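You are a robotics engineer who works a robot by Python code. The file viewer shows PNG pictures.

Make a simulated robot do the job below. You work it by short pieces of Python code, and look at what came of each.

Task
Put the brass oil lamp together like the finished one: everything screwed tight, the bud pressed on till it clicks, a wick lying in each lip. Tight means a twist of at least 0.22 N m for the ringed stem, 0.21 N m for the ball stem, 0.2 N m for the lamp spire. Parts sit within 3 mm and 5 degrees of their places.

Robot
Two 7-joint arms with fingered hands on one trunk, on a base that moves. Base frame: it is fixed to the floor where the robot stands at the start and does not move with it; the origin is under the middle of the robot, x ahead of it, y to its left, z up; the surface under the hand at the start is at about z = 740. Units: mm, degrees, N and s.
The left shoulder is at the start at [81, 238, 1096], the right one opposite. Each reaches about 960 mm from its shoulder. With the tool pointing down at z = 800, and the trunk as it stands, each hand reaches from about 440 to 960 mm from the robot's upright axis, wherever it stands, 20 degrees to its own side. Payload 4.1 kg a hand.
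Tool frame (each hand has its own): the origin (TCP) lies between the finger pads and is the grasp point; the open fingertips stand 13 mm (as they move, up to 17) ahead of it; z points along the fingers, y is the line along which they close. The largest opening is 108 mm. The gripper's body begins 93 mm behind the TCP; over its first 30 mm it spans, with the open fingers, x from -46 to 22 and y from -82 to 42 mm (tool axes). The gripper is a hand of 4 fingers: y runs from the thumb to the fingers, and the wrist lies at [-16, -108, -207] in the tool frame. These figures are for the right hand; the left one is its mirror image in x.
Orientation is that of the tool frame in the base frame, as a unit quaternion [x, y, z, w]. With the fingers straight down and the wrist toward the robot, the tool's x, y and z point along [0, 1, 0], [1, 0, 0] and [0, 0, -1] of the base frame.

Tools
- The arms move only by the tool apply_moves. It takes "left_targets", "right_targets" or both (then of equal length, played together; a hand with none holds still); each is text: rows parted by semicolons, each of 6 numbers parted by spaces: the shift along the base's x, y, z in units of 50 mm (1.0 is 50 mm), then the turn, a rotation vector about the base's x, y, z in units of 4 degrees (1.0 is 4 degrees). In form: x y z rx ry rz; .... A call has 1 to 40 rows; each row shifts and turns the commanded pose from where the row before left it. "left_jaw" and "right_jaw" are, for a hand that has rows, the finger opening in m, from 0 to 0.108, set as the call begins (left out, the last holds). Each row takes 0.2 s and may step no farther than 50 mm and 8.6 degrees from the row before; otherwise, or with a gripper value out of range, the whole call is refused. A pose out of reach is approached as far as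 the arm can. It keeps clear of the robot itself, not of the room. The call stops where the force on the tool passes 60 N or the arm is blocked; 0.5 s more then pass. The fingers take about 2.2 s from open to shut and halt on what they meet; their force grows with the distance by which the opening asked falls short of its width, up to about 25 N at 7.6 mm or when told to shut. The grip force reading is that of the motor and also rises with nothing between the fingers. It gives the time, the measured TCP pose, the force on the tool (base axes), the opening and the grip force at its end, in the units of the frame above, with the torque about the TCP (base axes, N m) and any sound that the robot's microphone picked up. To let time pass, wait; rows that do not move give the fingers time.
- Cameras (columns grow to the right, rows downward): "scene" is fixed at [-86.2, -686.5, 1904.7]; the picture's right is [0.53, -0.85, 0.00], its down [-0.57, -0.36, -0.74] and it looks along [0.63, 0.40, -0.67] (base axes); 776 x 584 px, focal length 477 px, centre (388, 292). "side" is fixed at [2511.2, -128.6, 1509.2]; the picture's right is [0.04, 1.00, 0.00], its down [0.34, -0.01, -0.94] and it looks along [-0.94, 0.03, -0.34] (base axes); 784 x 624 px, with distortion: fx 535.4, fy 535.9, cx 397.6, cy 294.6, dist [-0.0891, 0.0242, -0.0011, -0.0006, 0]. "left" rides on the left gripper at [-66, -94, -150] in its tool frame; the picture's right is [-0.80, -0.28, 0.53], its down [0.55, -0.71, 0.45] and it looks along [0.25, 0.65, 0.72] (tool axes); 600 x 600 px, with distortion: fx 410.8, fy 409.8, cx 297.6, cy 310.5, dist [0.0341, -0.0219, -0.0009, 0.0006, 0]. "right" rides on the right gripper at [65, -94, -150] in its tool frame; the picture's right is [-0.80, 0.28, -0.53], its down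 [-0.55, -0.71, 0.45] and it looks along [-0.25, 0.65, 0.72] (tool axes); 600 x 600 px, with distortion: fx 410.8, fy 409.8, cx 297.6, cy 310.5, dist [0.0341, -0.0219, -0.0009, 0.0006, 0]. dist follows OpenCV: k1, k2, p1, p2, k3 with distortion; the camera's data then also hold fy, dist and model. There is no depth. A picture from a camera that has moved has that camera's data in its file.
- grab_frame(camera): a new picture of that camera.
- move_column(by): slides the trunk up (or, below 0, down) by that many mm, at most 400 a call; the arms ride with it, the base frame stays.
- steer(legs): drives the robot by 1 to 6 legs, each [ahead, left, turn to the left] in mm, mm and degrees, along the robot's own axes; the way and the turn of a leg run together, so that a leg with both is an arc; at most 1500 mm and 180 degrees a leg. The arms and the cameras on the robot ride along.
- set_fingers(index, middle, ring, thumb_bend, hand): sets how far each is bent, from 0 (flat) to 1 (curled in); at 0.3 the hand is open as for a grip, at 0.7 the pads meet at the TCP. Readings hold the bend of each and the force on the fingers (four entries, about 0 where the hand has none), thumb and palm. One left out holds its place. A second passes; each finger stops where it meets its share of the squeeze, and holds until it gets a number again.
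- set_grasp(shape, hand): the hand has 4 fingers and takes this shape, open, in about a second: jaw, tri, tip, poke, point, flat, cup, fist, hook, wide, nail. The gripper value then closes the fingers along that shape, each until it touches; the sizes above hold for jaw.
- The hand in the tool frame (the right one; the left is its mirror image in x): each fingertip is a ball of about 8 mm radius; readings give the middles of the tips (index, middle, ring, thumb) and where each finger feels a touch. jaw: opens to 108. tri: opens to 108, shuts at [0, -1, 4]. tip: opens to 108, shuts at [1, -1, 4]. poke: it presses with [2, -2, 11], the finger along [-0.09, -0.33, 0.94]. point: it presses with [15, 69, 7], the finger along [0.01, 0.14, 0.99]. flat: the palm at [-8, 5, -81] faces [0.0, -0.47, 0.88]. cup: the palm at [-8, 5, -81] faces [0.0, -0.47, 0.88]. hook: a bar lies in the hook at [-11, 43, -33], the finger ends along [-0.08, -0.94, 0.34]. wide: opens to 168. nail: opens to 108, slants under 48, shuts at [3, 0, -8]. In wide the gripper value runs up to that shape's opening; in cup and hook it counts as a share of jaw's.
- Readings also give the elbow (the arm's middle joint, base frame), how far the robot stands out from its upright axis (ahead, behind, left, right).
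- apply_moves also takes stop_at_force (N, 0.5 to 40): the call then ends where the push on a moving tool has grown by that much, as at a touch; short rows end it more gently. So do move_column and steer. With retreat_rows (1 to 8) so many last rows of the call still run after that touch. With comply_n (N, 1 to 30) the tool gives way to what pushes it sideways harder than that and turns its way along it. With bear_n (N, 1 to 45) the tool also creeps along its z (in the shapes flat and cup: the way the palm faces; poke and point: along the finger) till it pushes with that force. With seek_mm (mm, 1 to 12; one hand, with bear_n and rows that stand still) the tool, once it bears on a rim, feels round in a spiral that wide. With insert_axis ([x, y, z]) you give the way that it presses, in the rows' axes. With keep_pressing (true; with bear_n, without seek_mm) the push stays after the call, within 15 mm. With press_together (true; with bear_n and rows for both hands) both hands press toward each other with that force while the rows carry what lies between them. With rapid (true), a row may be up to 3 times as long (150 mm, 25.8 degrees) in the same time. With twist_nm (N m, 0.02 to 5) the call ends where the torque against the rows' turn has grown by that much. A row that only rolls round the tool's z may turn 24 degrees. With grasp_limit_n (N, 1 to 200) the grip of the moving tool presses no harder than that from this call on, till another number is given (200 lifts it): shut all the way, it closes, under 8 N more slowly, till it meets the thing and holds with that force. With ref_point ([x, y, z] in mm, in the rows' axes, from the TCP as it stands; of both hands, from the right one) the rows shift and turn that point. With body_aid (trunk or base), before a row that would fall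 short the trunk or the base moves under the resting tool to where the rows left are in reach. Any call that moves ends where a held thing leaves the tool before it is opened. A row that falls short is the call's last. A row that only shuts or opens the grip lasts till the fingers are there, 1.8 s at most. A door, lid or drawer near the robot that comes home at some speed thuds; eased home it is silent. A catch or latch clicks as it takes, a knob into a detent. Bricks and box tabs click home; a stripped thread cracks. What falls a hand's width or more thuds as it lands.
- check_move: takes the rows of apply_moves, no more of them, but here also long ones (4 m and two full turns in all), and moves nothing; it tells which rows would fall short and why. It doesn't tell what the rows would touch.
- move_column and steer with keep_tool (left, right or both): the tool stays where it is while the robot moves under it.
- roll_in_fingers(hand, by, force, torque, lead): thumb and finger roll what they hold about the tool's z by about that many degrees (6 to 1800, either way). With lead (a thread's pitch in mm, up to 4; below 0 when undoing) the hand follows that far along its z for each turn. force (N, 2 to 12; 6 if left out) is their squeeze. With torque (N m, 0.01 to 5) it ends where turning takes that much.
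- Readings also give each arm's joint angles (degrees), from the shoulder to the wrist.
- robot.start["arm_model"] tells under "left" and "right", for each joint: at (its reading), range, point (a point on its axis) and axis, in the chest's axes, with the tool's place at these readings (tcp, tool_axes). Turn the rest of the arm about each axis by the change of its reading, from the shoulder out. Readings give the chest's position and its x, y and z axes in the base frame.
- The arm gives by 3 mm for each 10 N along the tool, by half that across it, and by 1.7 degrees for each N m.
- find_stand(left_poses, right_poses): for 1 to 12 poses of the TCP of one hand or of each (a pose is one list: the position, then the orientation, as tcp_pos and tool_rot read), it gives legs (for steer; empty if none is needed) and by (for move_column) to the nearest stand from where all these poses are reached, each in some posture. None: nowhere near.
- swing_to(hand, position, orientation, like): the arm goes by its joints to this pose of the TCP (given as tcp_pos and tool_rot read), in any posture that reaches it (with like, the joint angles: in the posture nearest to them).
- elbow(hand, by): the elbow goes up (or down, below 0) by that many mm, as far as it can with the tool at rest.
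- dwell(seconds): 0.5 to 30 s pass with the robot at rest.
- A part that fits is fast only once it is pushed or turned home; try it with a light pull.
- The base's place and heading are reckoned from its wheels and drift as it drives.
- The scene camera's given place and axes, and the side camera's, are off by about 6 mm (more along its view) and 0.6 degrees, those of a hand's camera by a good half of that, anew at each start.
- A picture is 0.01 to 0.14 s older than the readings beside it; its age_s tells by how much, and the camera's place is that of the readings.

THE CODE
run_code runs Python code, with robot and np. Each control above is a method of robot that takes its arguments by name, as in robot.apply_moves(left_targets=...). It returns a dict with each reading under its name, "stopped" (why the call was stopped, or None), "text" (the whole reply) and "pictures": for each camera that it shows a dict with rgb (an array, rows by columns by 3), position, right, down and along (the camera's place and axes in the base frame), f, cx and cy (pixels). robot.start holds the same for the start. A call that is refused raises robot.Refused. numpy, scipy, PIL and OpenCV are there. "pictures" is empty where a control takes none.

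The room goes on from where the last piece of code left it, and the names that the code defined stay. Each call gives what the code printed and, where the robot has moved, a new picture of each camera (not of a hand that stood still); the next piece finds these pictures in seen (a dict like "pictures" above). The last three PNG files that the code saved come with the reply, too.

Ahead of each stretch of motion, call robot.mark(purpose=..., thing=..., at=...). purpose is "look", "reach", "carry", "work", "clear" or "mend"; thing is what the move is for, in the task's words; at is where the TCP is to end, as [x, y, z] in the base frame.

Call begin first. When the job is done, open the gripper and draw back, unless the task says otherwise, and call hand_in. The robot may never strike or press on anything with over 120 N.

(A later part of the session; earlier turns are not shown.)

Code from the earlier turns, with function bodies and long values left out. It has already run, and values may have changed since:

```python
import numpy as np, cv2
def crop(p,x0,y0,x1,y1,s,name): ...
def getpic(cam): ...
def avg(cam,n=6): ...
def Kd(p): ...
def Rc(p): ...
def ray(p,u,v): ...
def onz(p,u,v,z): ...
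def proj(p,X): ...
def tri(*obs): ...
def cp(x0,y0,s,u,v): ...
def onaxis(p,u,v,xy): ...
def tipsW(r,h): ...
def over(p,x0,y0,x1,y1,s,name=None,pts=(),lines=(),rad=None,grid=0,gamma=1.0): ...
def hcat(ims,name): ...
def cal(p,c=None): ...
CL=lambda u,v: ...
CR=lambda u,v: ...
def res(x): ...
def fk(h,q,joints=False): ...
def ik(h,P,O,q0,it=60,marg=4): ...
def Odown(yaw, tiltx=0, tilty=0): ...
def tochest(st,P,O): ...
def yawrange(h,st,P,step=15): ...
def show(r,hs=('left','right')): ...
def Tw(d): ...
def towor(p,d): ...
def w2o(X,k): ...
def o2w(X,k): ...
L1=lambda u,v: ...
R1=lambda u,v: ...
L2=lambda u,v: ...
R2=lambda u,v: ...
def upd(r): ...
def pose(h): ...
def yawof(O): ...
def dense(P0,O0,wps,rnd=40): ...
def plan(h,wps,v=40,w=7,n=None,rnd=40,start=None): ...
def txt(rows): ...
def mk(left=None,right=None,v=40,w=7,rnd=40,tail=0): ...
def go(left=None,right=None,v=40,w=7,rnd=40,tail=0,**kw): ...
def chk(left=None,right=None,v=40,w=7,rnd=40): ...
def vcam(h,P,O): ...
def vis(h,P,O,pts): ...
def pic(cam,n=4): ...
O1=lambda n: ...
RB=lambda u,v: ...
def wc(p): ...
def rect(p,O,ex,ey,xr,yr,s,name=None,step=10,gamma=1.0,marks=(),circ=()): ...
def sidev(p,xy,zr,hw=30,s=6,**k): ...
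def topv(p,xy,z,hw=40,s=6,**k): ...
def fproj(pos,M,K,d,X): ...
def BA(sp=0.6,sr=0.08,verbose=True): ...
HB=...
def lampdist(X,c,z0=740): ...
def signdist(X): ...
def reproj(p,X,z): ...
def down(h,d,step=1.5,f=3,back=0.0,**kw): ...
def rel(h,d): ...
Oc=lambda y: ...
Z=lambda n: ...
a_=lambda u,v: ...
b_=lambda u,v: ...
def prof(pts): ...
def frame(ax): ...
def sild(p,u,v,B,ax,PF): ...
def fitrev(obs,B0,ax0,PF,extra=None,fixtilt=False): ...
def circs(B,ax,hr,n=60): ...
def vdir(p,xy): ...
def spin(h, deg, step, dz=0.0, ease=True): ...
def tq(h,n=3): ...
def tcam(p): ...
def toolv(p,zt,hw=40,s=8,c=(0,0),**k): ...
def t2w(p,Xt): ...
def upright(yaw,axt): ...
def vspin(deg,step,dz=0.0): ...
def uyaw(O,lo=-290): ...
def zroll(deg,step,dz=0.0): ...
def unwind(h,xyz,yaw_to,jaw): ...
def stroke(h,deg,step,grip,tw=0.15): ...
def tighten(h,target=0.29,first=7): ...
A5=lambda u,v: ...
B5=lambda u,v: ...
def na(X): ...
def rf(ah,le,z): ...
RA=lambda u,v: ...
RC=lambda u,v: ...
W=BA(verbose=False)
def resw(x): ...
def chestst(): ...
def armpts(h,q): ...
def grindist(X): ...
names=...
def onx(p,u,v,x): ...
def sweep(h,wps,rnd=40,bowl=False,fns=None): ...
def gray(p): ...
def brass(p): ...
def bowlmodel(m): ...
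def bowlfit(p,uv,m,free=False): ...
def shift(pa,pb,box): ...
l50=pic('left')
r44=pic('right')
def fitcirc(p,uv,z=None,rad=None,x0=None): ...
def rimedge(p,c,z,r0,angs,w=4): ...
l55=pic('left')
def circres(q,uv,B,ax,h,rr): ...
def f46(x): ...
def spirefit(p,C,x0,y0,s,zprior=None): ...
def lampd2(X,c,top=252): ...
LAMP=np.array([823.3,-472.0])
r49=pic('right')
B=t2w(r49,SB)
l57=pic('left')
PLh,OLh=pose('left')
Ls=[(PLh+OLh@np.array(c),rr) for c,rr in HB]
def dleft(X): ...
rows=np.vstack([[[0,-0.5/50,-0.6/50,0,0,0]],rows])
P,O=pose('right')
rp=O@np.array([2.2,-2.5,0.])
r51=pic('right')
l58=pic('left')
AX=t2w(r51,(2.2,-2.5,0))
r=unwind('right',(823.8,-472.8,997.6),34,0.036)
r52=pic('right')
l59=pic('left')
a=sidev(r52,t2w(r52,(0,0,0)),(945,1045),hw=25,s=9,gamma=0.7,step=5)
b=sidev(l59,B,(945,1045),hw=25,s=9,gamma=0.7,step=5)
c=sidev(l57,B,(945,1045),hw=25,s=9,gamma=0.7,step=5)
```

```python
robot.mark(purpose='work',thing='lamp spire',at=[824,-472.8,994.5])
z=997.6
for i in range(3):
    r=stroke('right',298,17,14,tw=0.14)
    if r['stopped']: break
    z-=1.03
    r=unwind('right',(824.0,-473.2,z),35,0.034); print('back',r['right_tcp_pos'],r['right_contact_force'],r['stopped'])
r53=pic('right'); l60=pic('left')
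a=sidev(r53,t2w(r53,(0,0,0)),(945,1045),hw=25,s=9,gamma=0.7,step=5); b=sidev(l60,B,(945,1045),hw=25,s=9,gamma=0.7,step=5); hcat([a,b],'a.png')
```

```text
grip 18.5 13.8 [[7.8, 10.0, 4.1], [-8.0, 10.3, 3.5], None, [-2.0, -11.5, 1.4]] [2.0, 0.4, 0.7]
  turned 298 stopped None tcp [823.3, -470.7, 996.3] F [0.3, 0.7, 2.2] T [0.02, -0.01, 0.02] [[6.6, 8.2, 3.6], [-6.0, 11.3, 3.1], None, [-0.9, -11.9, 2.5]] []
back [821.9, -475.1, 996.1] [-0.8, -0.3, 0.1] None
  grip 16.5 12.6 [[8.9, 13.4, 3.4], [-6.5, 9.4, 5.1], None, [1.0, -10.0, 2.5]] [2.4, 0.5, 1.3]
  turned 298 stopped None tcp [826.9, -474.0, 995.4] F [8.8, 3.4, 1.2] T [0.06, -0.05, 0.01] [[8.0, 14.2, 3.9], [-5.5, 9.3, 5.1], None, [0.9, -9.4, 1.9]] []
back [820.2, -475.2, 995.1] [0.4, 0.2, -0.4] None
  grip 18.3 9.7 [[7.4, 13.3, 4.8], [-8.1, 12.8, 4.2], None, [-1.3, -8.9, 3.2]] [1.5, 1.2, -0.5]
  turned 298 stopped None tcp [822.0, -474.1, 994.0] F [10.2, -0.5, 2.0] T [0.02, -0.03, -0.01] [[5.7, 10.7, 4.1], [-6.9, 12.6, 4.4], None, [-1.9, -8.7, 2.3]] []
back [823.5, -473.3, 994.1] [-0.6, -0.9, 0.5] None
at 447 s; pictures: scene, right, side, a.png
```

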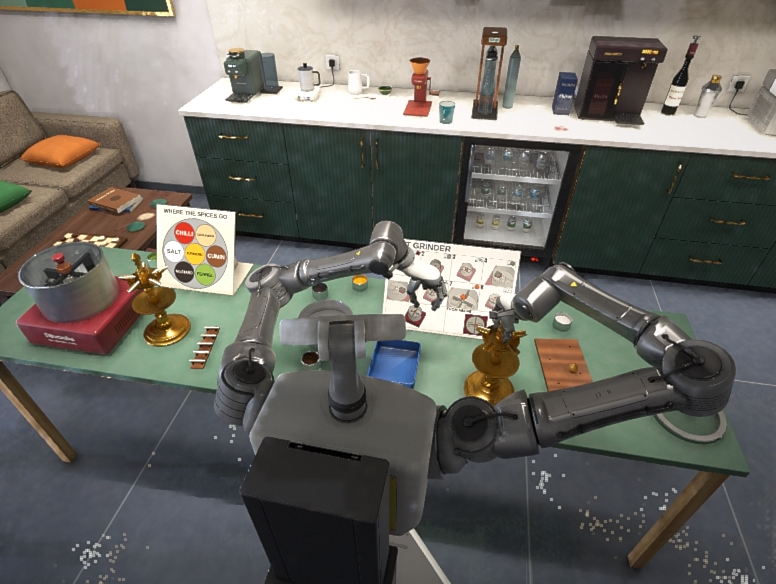

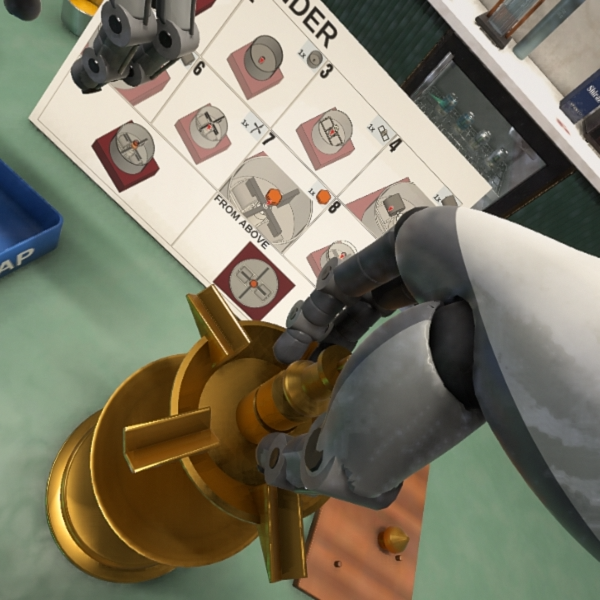

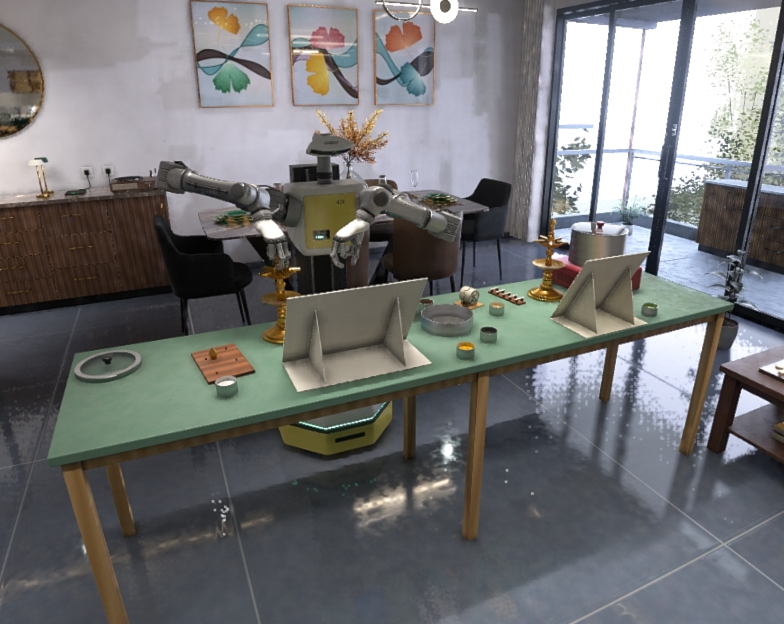

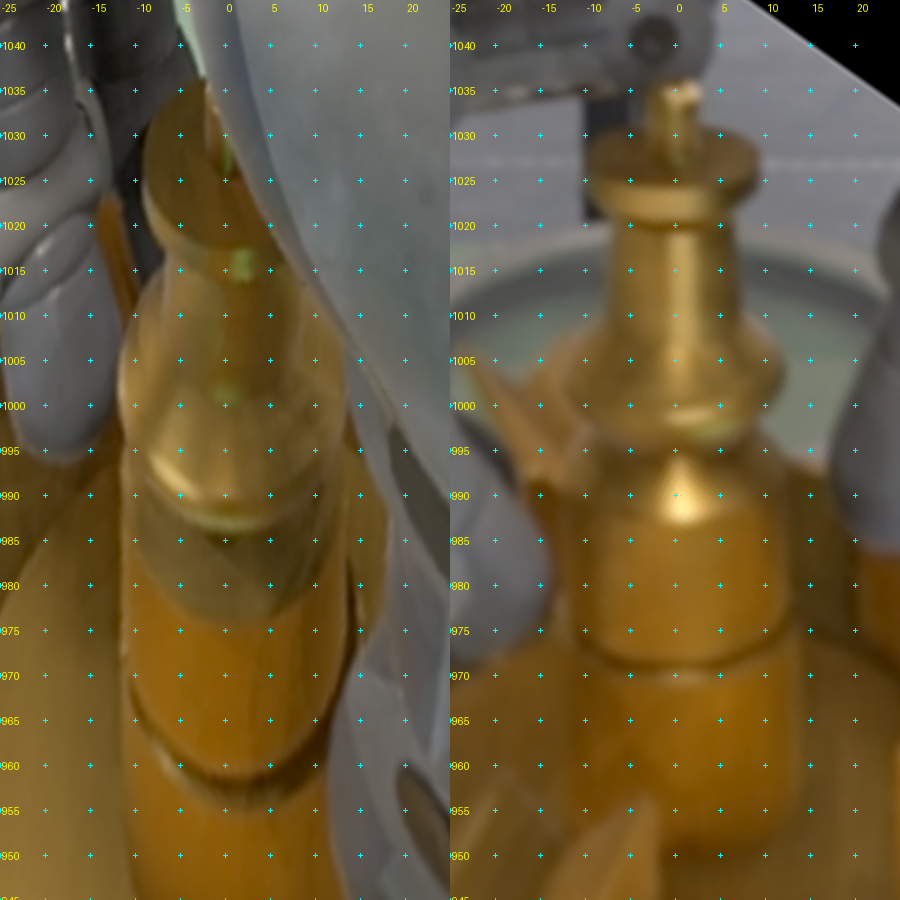

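```python
robot.mark(purpose='work',thing='lamp spire',at=[824,-473,993.3])
r=stroke('right',305,9,23,tw=0.14); show(r,['right'])
l61=pic('left'); r54=pic('right')
a=sidev(r54,t2w(r54,(0,0,0)),(945,1045),hw=25,s=9,gamma=0.7,step=5); b=sidev(l61,B,(945,1045),hw=25,s=9,gamma=0.7,step=5); hcat([a,b],'a.png')
```

```text
grip 18.3 16.6 [[8.0, 12.1, 3.8], [-6.9, 9.8, 3.9], None, [1.0, -10.0, 1.9]] [0.3, -0.9, -0.5]
  turned 305 stopped None tcp [824.8, -473.1, 993.6] F [7.2, -0.1, 0.4] T [0.05, -0.07, 0.08] [[9.6, 11.0, 3.9], [-7.1, 10.4, 4.8], None, [1.6, -10.8, 1.5]] []
t 456.3 stopped: None | base [264.7, -375.6, 20.3] chest [268.9, -374.3, 1093.6]
right tcp [824.8, -473.1, 993.6] yaw 89.8 z [-0.004, -0.004, -1.0] F [7.2, -0.1, 0.4] T [0.05, -0.07, 0.08] gap 15.5 grip 22.7 tri
   ff [9.7, 10.4, 0.0, 0.0, 21.1, 0.1] tips [[9.9, 16.3, 5.2], [-10.1, 13.9, 3.7], [-27.6, -5.0, -70.7], [0.0, -16.3, 3.1]] q [116.1, 95.5, -123.1, 112.4, -41.1, 47.4, 122.8] elb [639.9, -846.3, 1263.6]
   extra {'right_touch': [[9.6, 11.0, 3.9], [-7.1, 10.4, 4.8], None, [1.6, -10.8, 1.5]], "right joints allow a turn about the tool's z of": [30.0, -320.0]}
at 456 s; pictures: scene, right, side, a.png
```

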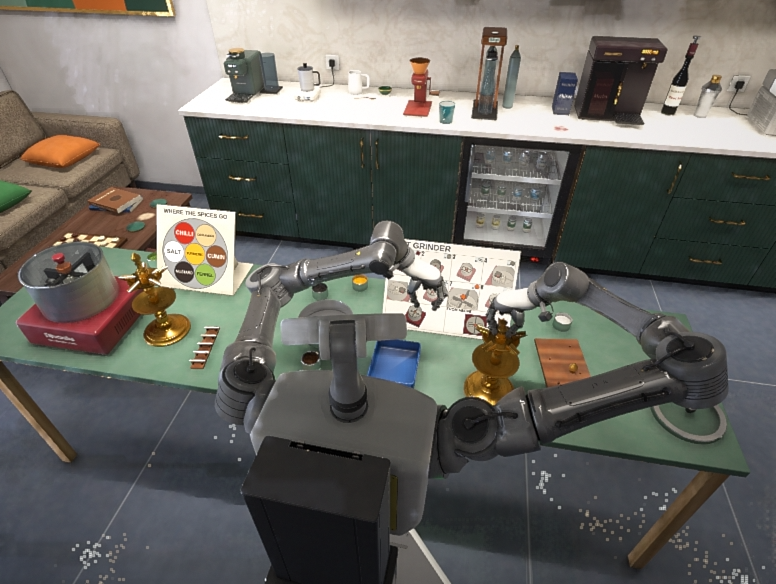

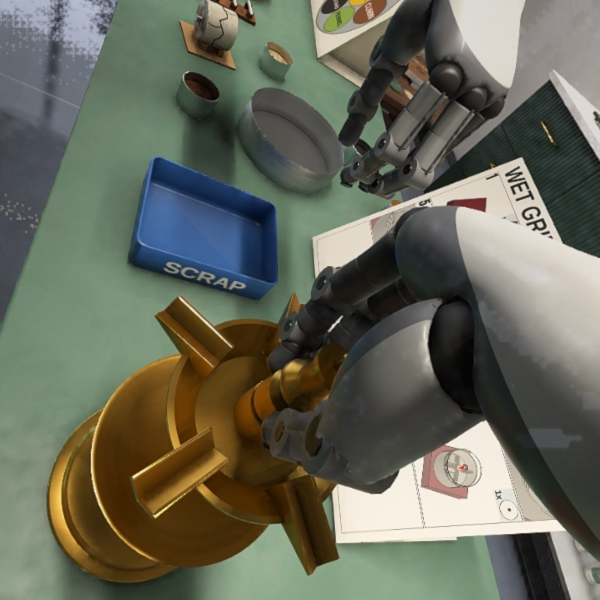

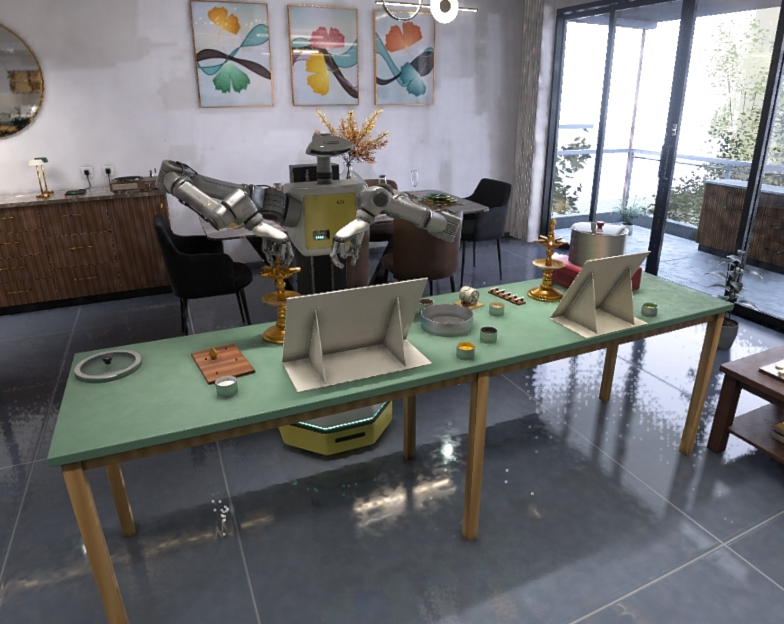

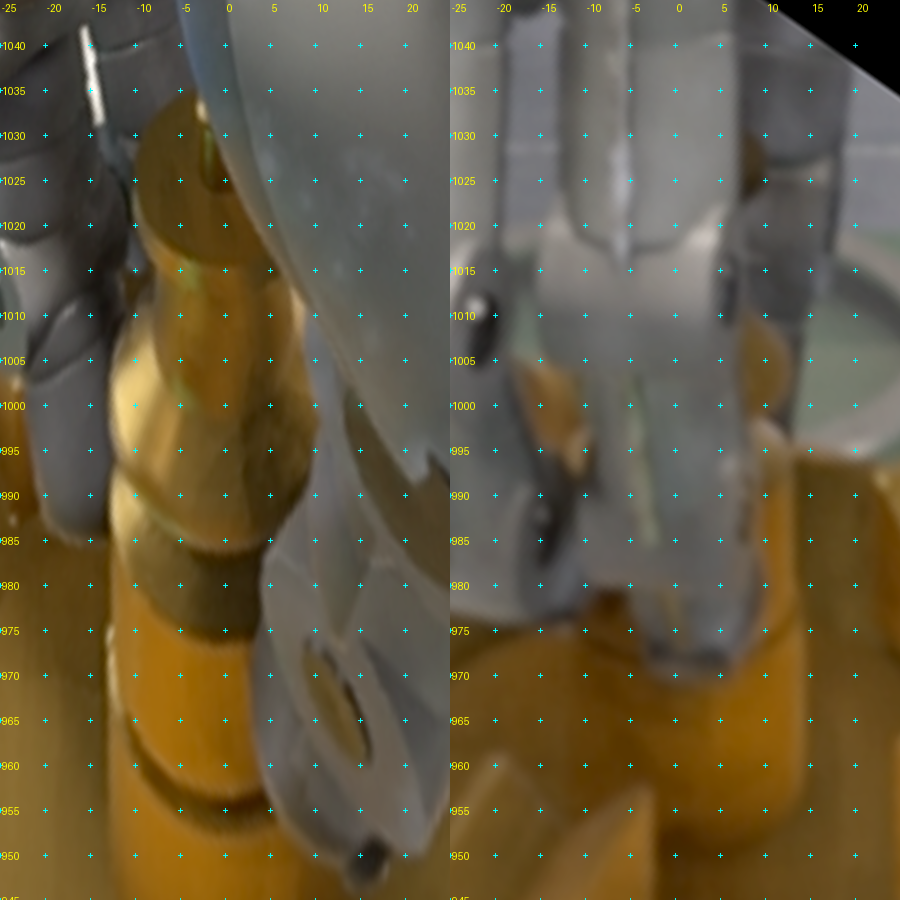

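```python
robot.mark(purpose='work',thing='lamp spire',at=[826,-473,993.3])
rows=np.vstack([[[0.3/50,0,0,0,0,-2/4]]*5,np.zeros((2,6))])
r=upd(robot.apply_moves(right_targets=txt(rows),twist_nm=0.2)); show(r,['right'])
```

```text
t 458.2 stopped: None | base [264.7, -375.5, 20.3] chest [267.3, -373.2, 1093.5]
right tcp [824.4, -473.7, 993.0] yaw 80.1 z [-0.002, -0.004, -1.0] F [3.4, -0.3, -0.4] T [0.06, 0.02, 0.12] gap 15.8 grip 22.8 tri
   ff [10.1, 9.7, 0.1, 0.0, 20.3, 0.1] tips [[9.9, 16.3, 5.2], [-8.9, 14.2, 3.8], [-27.6, -5.0, -70.7], [0.0, -16.3, 3.1]] q [118.6, 97.2, -124.5, 114.7, -47.6, 43.2, 135.9] elb [629.0, -850.9, 1264.8]
   extra {'left_mean force': [-0.02, 0.05, 0.31], 'right_mean force': [4.21, 0.25, -0.27], 'right_touch': [[8.5, 11.8, 4.2], [-7.2, 10.4, 3.7], None, [1.2, -10.5, 2.3]], "right joints allow a turn about the tool's z of": [20.0, -330.0]}
at 458 s; pictures: scene, right, side
```

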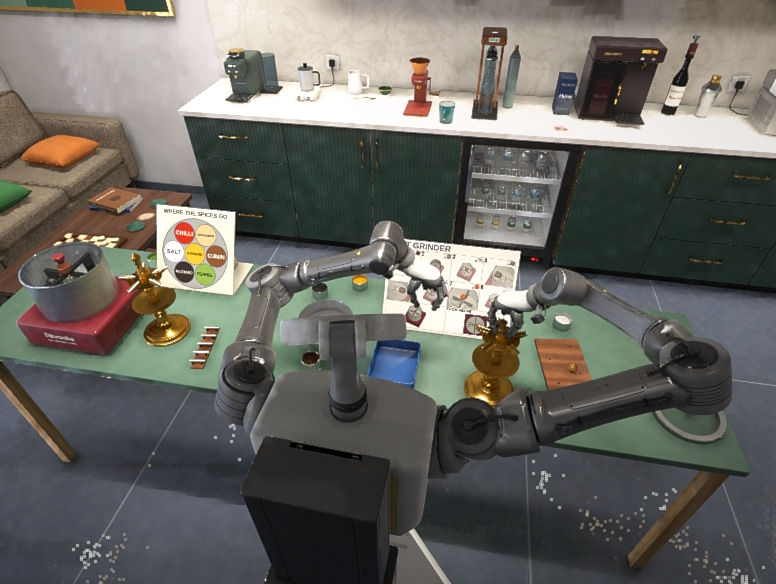

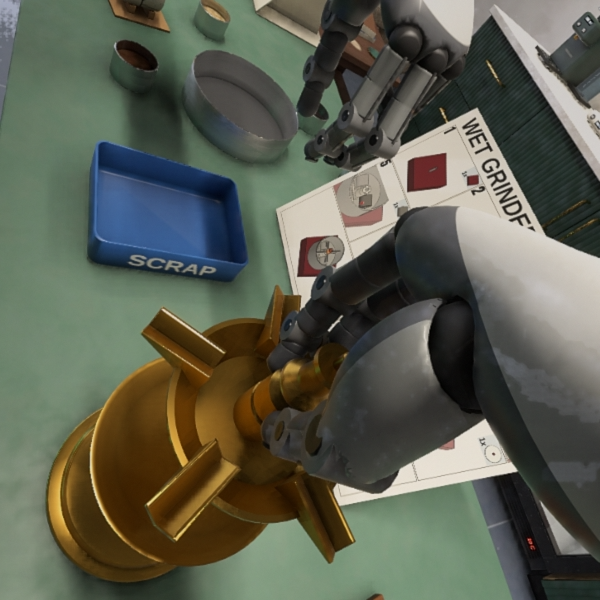

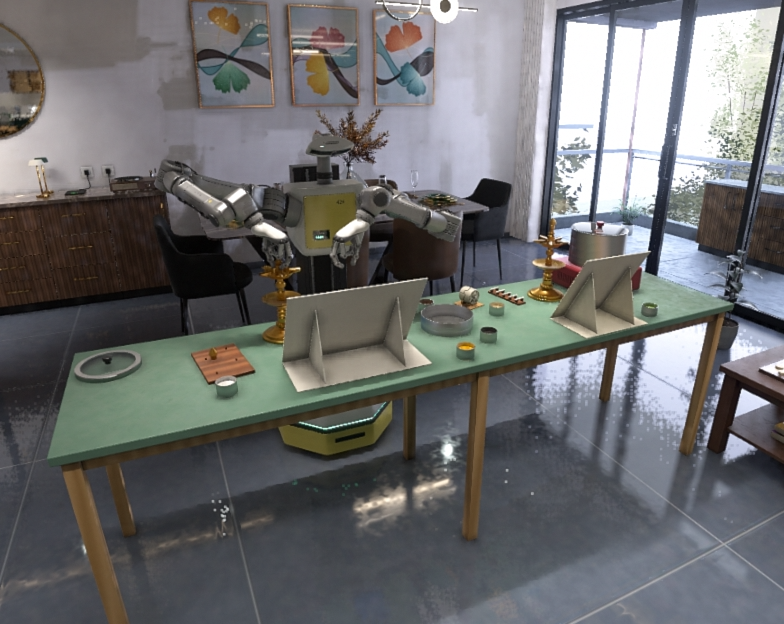

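```python
robot.mark(purpose='work',thing='lamp spire',at=[824.5,-473.3,993.6])
r=unwind('right',(824.6,-473.2,993.8),22,0.033); show(r,['right'])
r=upd(robot.apply_moves(right_targets=Z(1),right_jaw=0.0,grasp_limit_n=24)); show(r,['right'])
rows=np.vstack([zroll(24,4),np.zeros((2,6))])
r=upd(robot.apply_moves(right_targets=txt(rows),twist_nm=0.25)); show(r,['right'])
```

```text
t 464.7 stopped: None | base [264.7, -375.5, 20.3] chest [266.1, -372.6, 1095.0]
right tcp [822.9, -473.2, 994.8] yaw 21.8 z [0.004, -0.001, -1.0] F [-0.5, -0.2, 0.2] T [0.01, 0.05, -0.05] gap 34.6 grip 0.0 tri
   ff [0.0, 0.1, 0.1, 0.0, 0.0, 0.0] tips [[9.5, 24.1, 4.4], [-8.3, 24.4, 4.0], [-27.3, -7.7, -60.0], [-1.7, -24.7, 2.7]] q [119.4, 94.9, -108.8, 128.6, -100.3, 58.6, -120.1] elb [638.0, -839.2, 1277.8]
   extra {"right joints allow a turn about the tool's z of": [320.0, -30.0]}
t 466.0 stopped: None | base [264.7, -375.5, 20.3] chest [266.0, -372.6, 1095.0]
right tcp [822.7, -473.2, 994.6] yaw 21.8 z [0.004, -0.001, -1.0] F [-0.9, 0.2, 0.0] T [0.02, -0.02, 0.0] gap 18.2 grip 16.7 tri
   ff [7.3, 5.9, 0.0, 0.1, 13.2, 0.1] tips [[8.8, 14.5, 3.4], [-10.7, 14.9, 3.5], [-27.3, -6.6, -61.9], [0.9, -18.1, 3.3]] q [119.4, 95.0, -108.8, 128.6, -100.4, 58.6, -120.0] elb [638.0, -839.2, 1277.8]
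   extra {'left_mean force': [0.22, -0.06, 0.07], 'right_mean force': [0.2, 0.27, 0.18], 'right_touch': [[6.8, 10.4, 3.7], [-7.2, 9.7, 4.5], None, [-1.2, -11.5, 2.8]], "right joints allow a turn about the tool's z of": [320.0, -30.0]}
t 469.5 stopped: None | base [264.7, -375.5, 20.3] chest [266.1, -372.7, 1095.0]
right tcp [822.7, -473.3, 993.8] yaw -1.9 z [0.003, -0.006, -1.0] F [-0.2, -1.2, 1.1] T [-0.02, -0.13, 0.21] gap 14.8 grip 23.8 tri
   ff [18.2, 12.7, 0.0, 0.0, 19.9, 0.0] tips [[10.4, 13.1, 3.6], [-9.4, 13.1, 3.2], [-26.7, -4.6, -71.3], [-0.3, -16.4, 2.1]] q [120.3, 86.9, -106.9, 129.9, -104.1, 74.7, -90.2] elb [670.6, -799.7, 1298.0]
   extra {'left_mean force': [-0.04, -0.29, -0.03], 'right_mean force': [-0.27, -1.83, 0.02], 'right_touch': [[6.8, 9.8, 4.0], [-5.7, 9.9, 7.0], None, [0.8, -11.4, 0.6]], "right joints allow a turn about the tool's z of": [300.0, -50.0]}
at 470 s; pictures: scene, right, side
```

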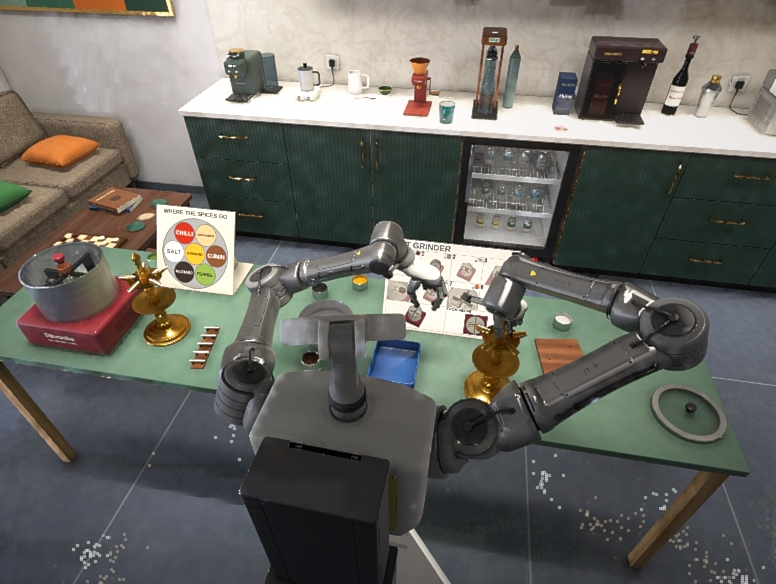

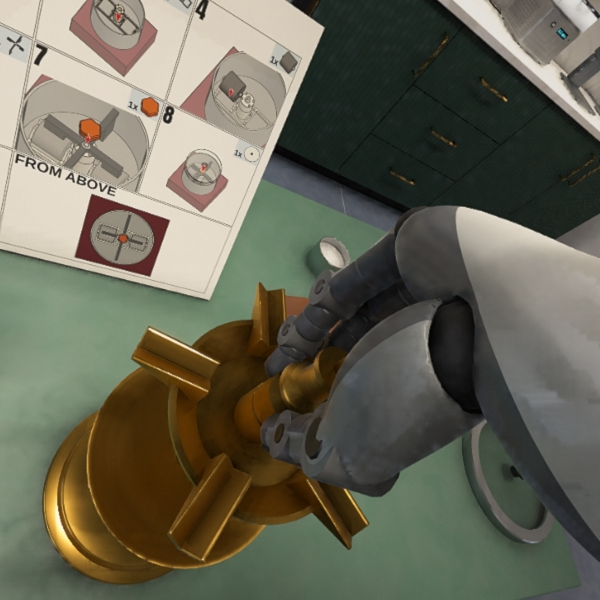

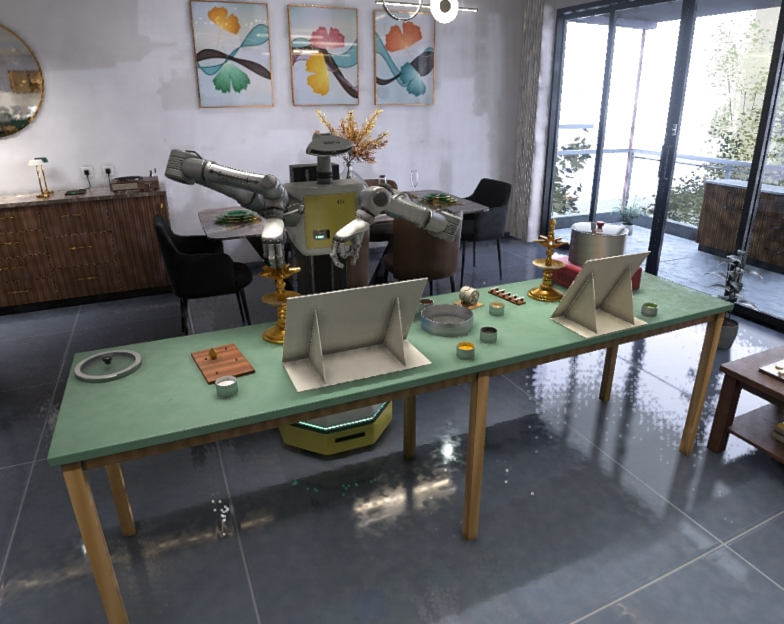

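```python
r=tighten('right',target=0.29,first=8)
print(tq('right',2)); show(r,['right'])
l62=pic('left')
hcat([over(p,230,0,530,340,2.6,gamma=0.8) for p in (l55,l62)],'a.png')
```

```text
turn 8 yaw -9.5 T [-0.02, -0.15, 0.25] F [-0.4, 0.9, 0.8] None []
turn 2.5 yaw -12.1 T [-0.02, -0.11, 0.33] F [-2.8, 0.7, 0.0] None []
[0.31, 0.28]
t 473.3 stopped: None | base [264.6, -375.5, 20.3] chest [265.3, -372.3, 1093.5]
right tcp [824.0, -472.3, 993.3] yaw -12.1 z [0.005, -0.003, -1.0] F [-2.8, 0.7, 0.0] T [-0.02, -0.11, 0.33] gap 14.0 grip 23.9 tri
   ff [19.0, 10.3, 0.0, 0.0, 20.8, 0.1] tips [[10.4, 13.1, 3.6], [-8.1, 13.9, 3.6], [-26.7, -4.6, -71.3], [-0.3, -16.4, 2.1]] q [122.3, 82.8, -108.8, 128.9, -102.9, 80.1, -79.1] elb [677.4, -777.2, 1310.8]
   extra {'left_mean force': [0.2, 0.29, 0.14], 'right_mean force': [-2.58, -0.11, -0.01], 'right_touch': [[7.3, 10.4, 3.8], [-6.4, 10.0, 6.1], None, [0.2, -10.6, 0.1]], "right joints allow a turn about the tool's z of": [290.0, -60.0]}
at 474 s; pictures: scene, right, side, a.png
```

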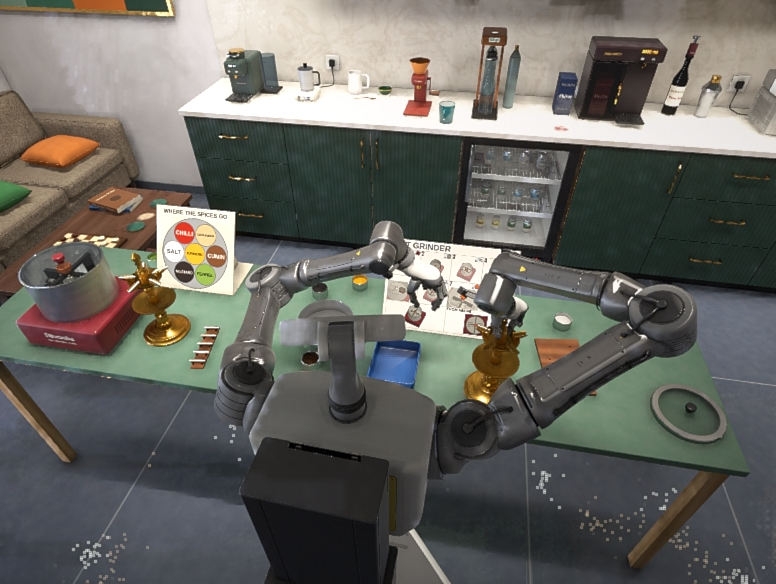

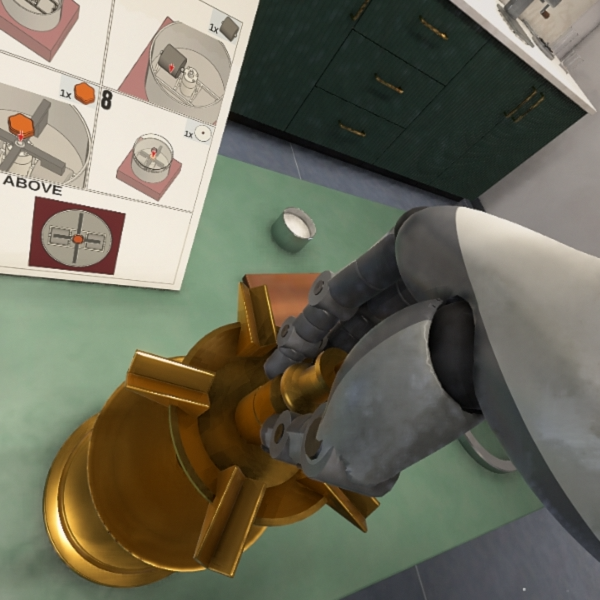

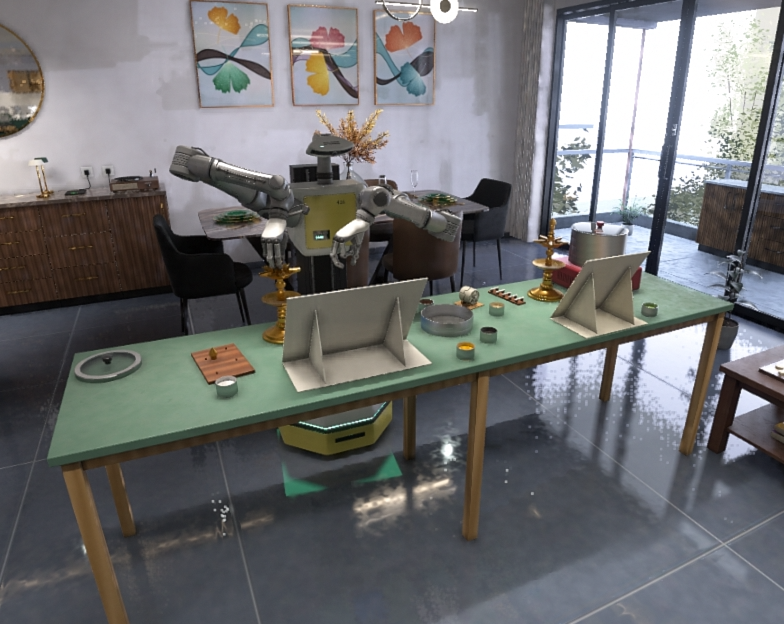

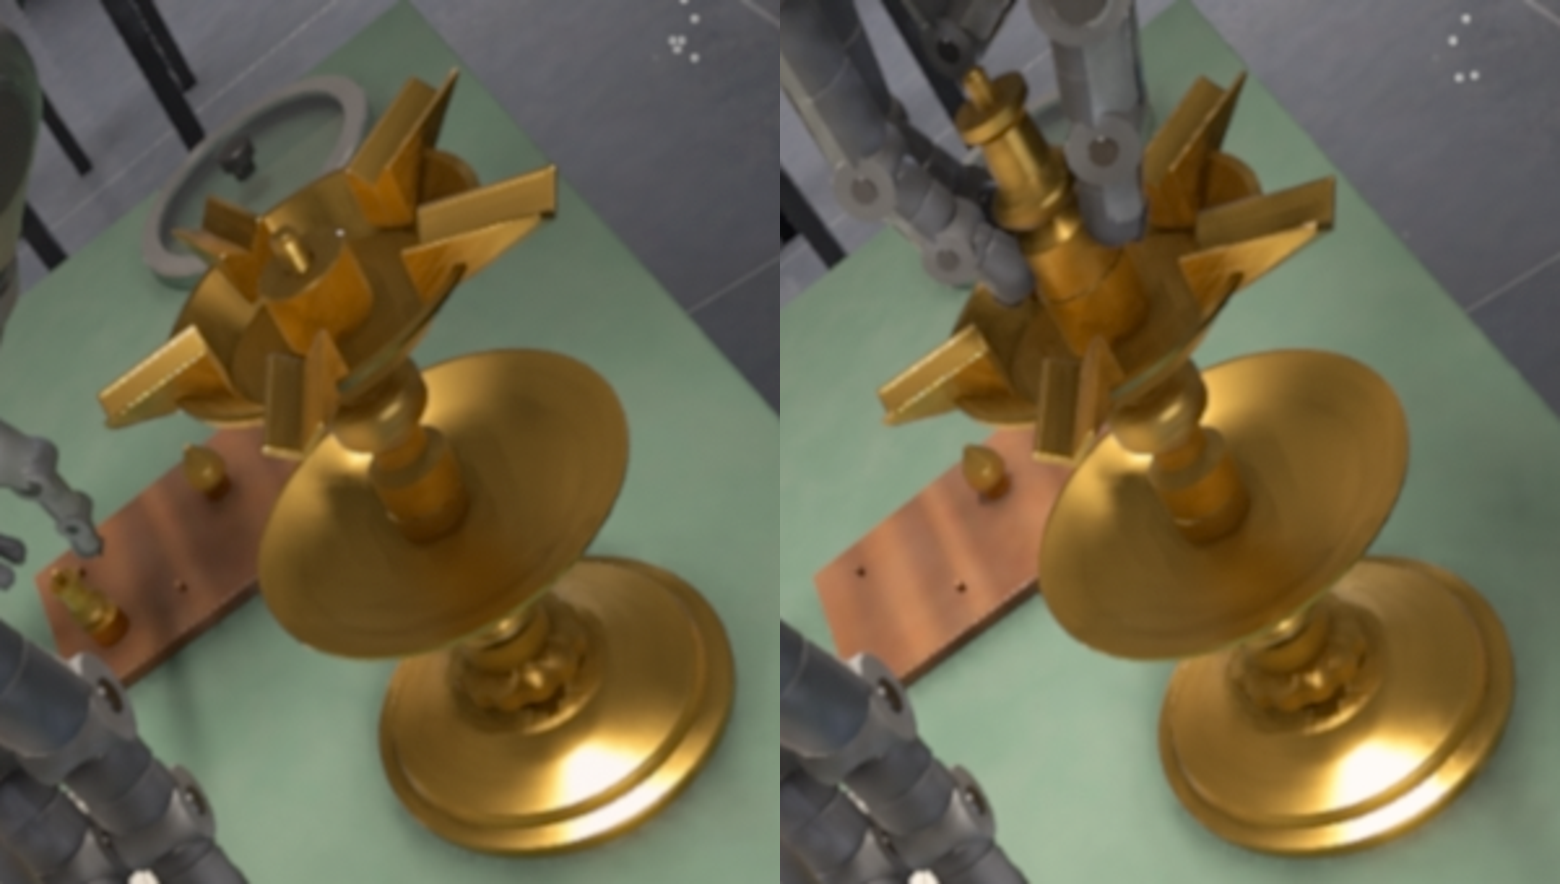

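```python
BUD=np.array([1017.5,-662.3,786])
a=sidev(r44,BUD,(720,800),hw=22,s=9,gamma=0.7,step=5); b=sidev(l55,BUD,(720,800),hw=22,s=9,gamma=0.7,step=5); c=sidev(r49,BUD,(720,800),hw=22,s=9,gamma=0.7,step=5); d=sidev(l50,BUD,(720,800),hw=22,s=9,gamma=0.7,step=5)
hcat([a,b,c,d],'a.png')
for p in (r44,l55,r49,l50): 
    dd=BUD-p['position']; print(np.round(dd), 'elev',np.degrees(np.arctan2(-dd[2]+20,np.hypot(*dd[:2]))))
M=w2o(W['mbud'],1); 
ims=[]
for k in names:
    p=globals()[k]
    if p['st']!=1: continue
    q=proj(p,M)[0]; dd=(M-p['position']); 
    if dd@p['along']>0 and 10<q[0]<590 and 10<q[1]<590: print(k,np.round(q),round(np.linalg.norm(dd)))
```

```text
[   6. -108. -315.] elev 72.10832055914508
[ 312. -461. -356.] elev 34.047315157802124
[ 305. -194. -380.] elev 47.90068484943279
[ 304. -327. -400.] elev 43.24001443005801
l41 [194. 496.] 551
at 474 s; pictures: a.png
```

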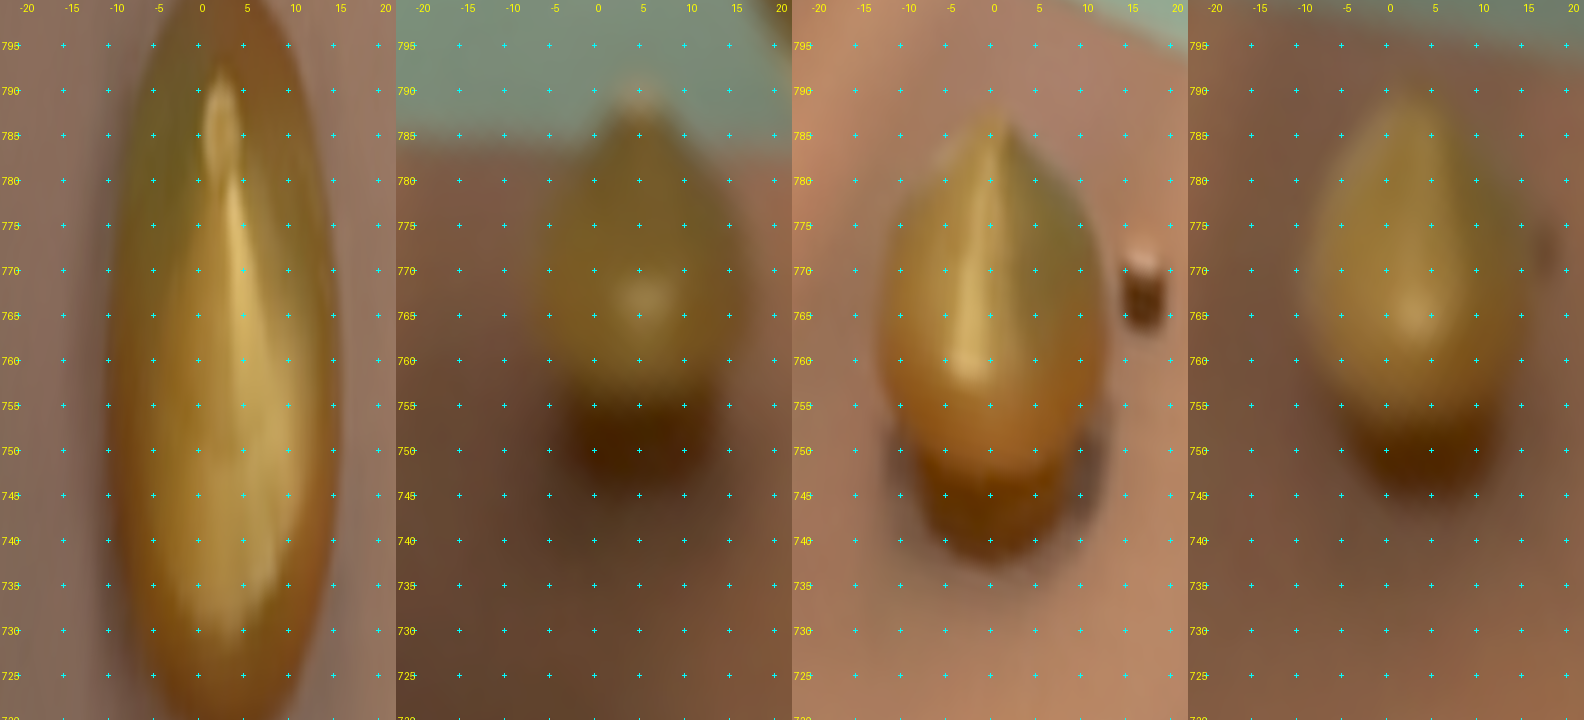

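```python
P,O=pose('right'); BUD=np.array([1017.0,-662.8,787.5]); OB=Odown(-22)
wr=[((P[0],P[1],1072),Odown(-14)),((905,-555,1072),Odown(-18)),((1005,-650,900),OB),((BUD[0]+1,BUD[1]-0.5,822),OB)]
sweep('right',wr,rnd=22,fns={'lamp':lambda X:lampd2(X,LAMP,297)})
rr=np.vstack([np.zeros((2,6)),plan('right',wr,v=38,rnd=22)]); print(len(rr), robot.check_move(right_targets=txt(rr))['text'])
Pl=pose('left')[0]+[0,0,42]; vis('left',Pl,Odown(-60),{'cap':(*LAMP,1027),'top':(*LAMP,1080),'bowl':(*LAMP,960)})
```

```text
[ 824. -472.  993.] -12 True [ 122.   82. -109.  128. -103.   79.  -79.] ['lamp hand 2 arm 139 bowl 0']
[ 824. -472. 1038.] -13 True [ 126.   83. -107.  125.  -98.   83.  -84.] ['lamp hand 23 arm 178 bowl 0']
[ 833. -481. 1071.] -14 True [ 129.   85. -107.  121.  -95.   85.  -89.] ['lamp hand 29 arm 205 bowl 0']
[ 863. -512. 1072.] -16 True [ 127.   89. -108.  117.  -96.   84.  -95.] ['lamp hand 29 arm 199 bowl 0']
[ 895. -544. 1071.] -17 True [ 126.   92. -109.  113.  -98.   83. -101.] ['lamp hand 55 arm 197 bowl 0']
[ 919. -568. 1048.] -19 True [ 123.   93. -111.  110. -100.   79. -103.] ['lamp hand 63 arm 177 bowl 0']
[ 939. -587. 1013.] -19 True [ 119.   93. -113.  108. -103.   74. -103.] ['lamp hand 55 arm 150 bowl 0']
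[ 960. -607.  978.] -20 True [ 115.   93. -115.  106. -106.   69. -103.] ['lamp hand 67 arm 130 bowl 0']
[ 980. -626.  943.] -21 True [ 111.   92. -116.  102. -108.   63. -102.] ['lamp hand 85 arm 119 bowl 0']
[1000. -645.  907.] -22 True [ 106.   90. -118.   98. -109.   58. -102.] ['lamp hand 76 arm 113 bowl 0']
[1011. -656.  866.] -22 True [ 101.   88. -119.   95. -111.   52.  -99.] ['lamp hand 63 arm 91 bowl 0']
[1018. -663.  822.] -22 True [  97.   85. -120.   92. -114.   47.  -96.] ['lamp hand 66 arm 76 bowl 0']
17 every row is in reach
right fingertips at the last pose, as now bent (base frame): [[1034.0, -660.0, 819.0], [1027.0, -677.0, 819.0], [1004.0, -687.0, 894.0], [1002.0, -657.0, 820.0]]
left [ 809.5 -251.  1033.4] -60 cap(338,90) m90 d334 | top(298,18) m18 d313 | bowl(375,157) m141 d370
at 474 s; pictures: scene, side
```

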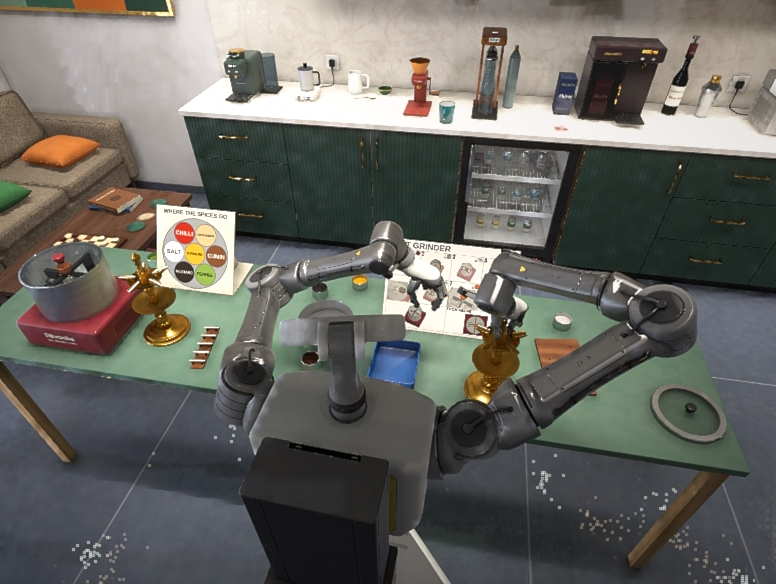

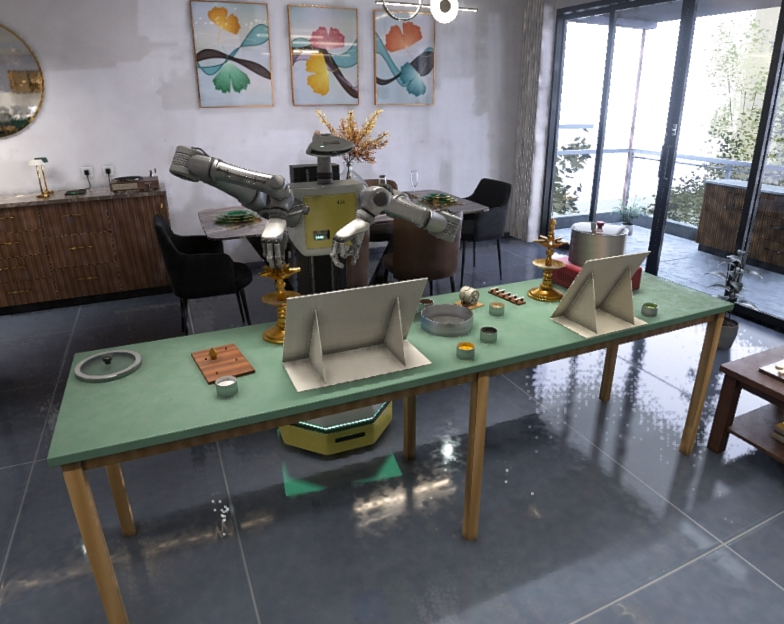

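```python
rr=np.vstack([np.zeros((3,6)),plan('right',wr,v=38,rnd=22)])
rl=plan('left',[(Pl,Odown(-60))],v=12); rl=np.vstack([np.zeros((len(rr)-len(rl),6)),rl])
robot.mark(purpose='reach',thing='bud',at=[1018,-663,822])
r=upd(robot.apply_moves(right_targets=txt(rr),right_jaw=0.042,left_targets=txt(rl))); show(r)
r55=pic('right'); l63=pic('left')
a=sidev(r55,BUD,(720,810),hw=25,s=9,gamma=0.7,step=5); b=sidev(l63,LAMP,(955,1045),hw=25,s=9,gamma=0.7,step=5); hcat([a,b],'a.png')
```

```text
t 480.3 stopped: None | base [264.7, -375.5, 20.3] chest [266.9, -372.5, 1093.3]
left tcp [809.4, -251.0, 1033.8] yaw -60.0 z [-0.001, -0.004, -1.0] F [0.0, 0.7, 0.1] T [0.01, -0.01, 0.01] gap 31.7 grip 0.2 tri
   ff [0.0, 0.0, 0.0, 0.0, 0.1, 0.1] tips [[-9.6, 22.3, 4.8], [9.9, 21.9, 4.2], [26.5, -7.8, -60.2], [1.2, -23.6, 3.6]] q [79.1, 34.0, -45.0, 111.3, 87.4, -78.7, 10.8] elb [580.6, 99.8, 1090.7]
right tcp [1018.6, -664.8, 823.5] yaw -22.6 z [-0.007, -0.0, -1.0] F [-0.6, 0.3, -0.1] T [-0.01, 0.0, 0.01] gap 42.3 grip 0.0 tri
   ff [0.1, 0.1, 0.0, 0.0, 0.0, 0.1] tips [[10.2, 29.0, 4.1], [-8.6, 29.1, 4.2], [-26.7, -8.3, -60.2], [-2.2, -30.4, 2.8]] q [97.0, 86.1, -119.8, 93.1, -113.6, 48.2, -96.0] elb [694.7, -809.1, 1224.5]
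   extra {"left joints allow a turn about the tool's z of": [170.0, -180.0], "right joints allow a turn about the tool's z of": [310.0, -30.0]}
at 480 s; pictures: scene, right, left, side, a.png
```

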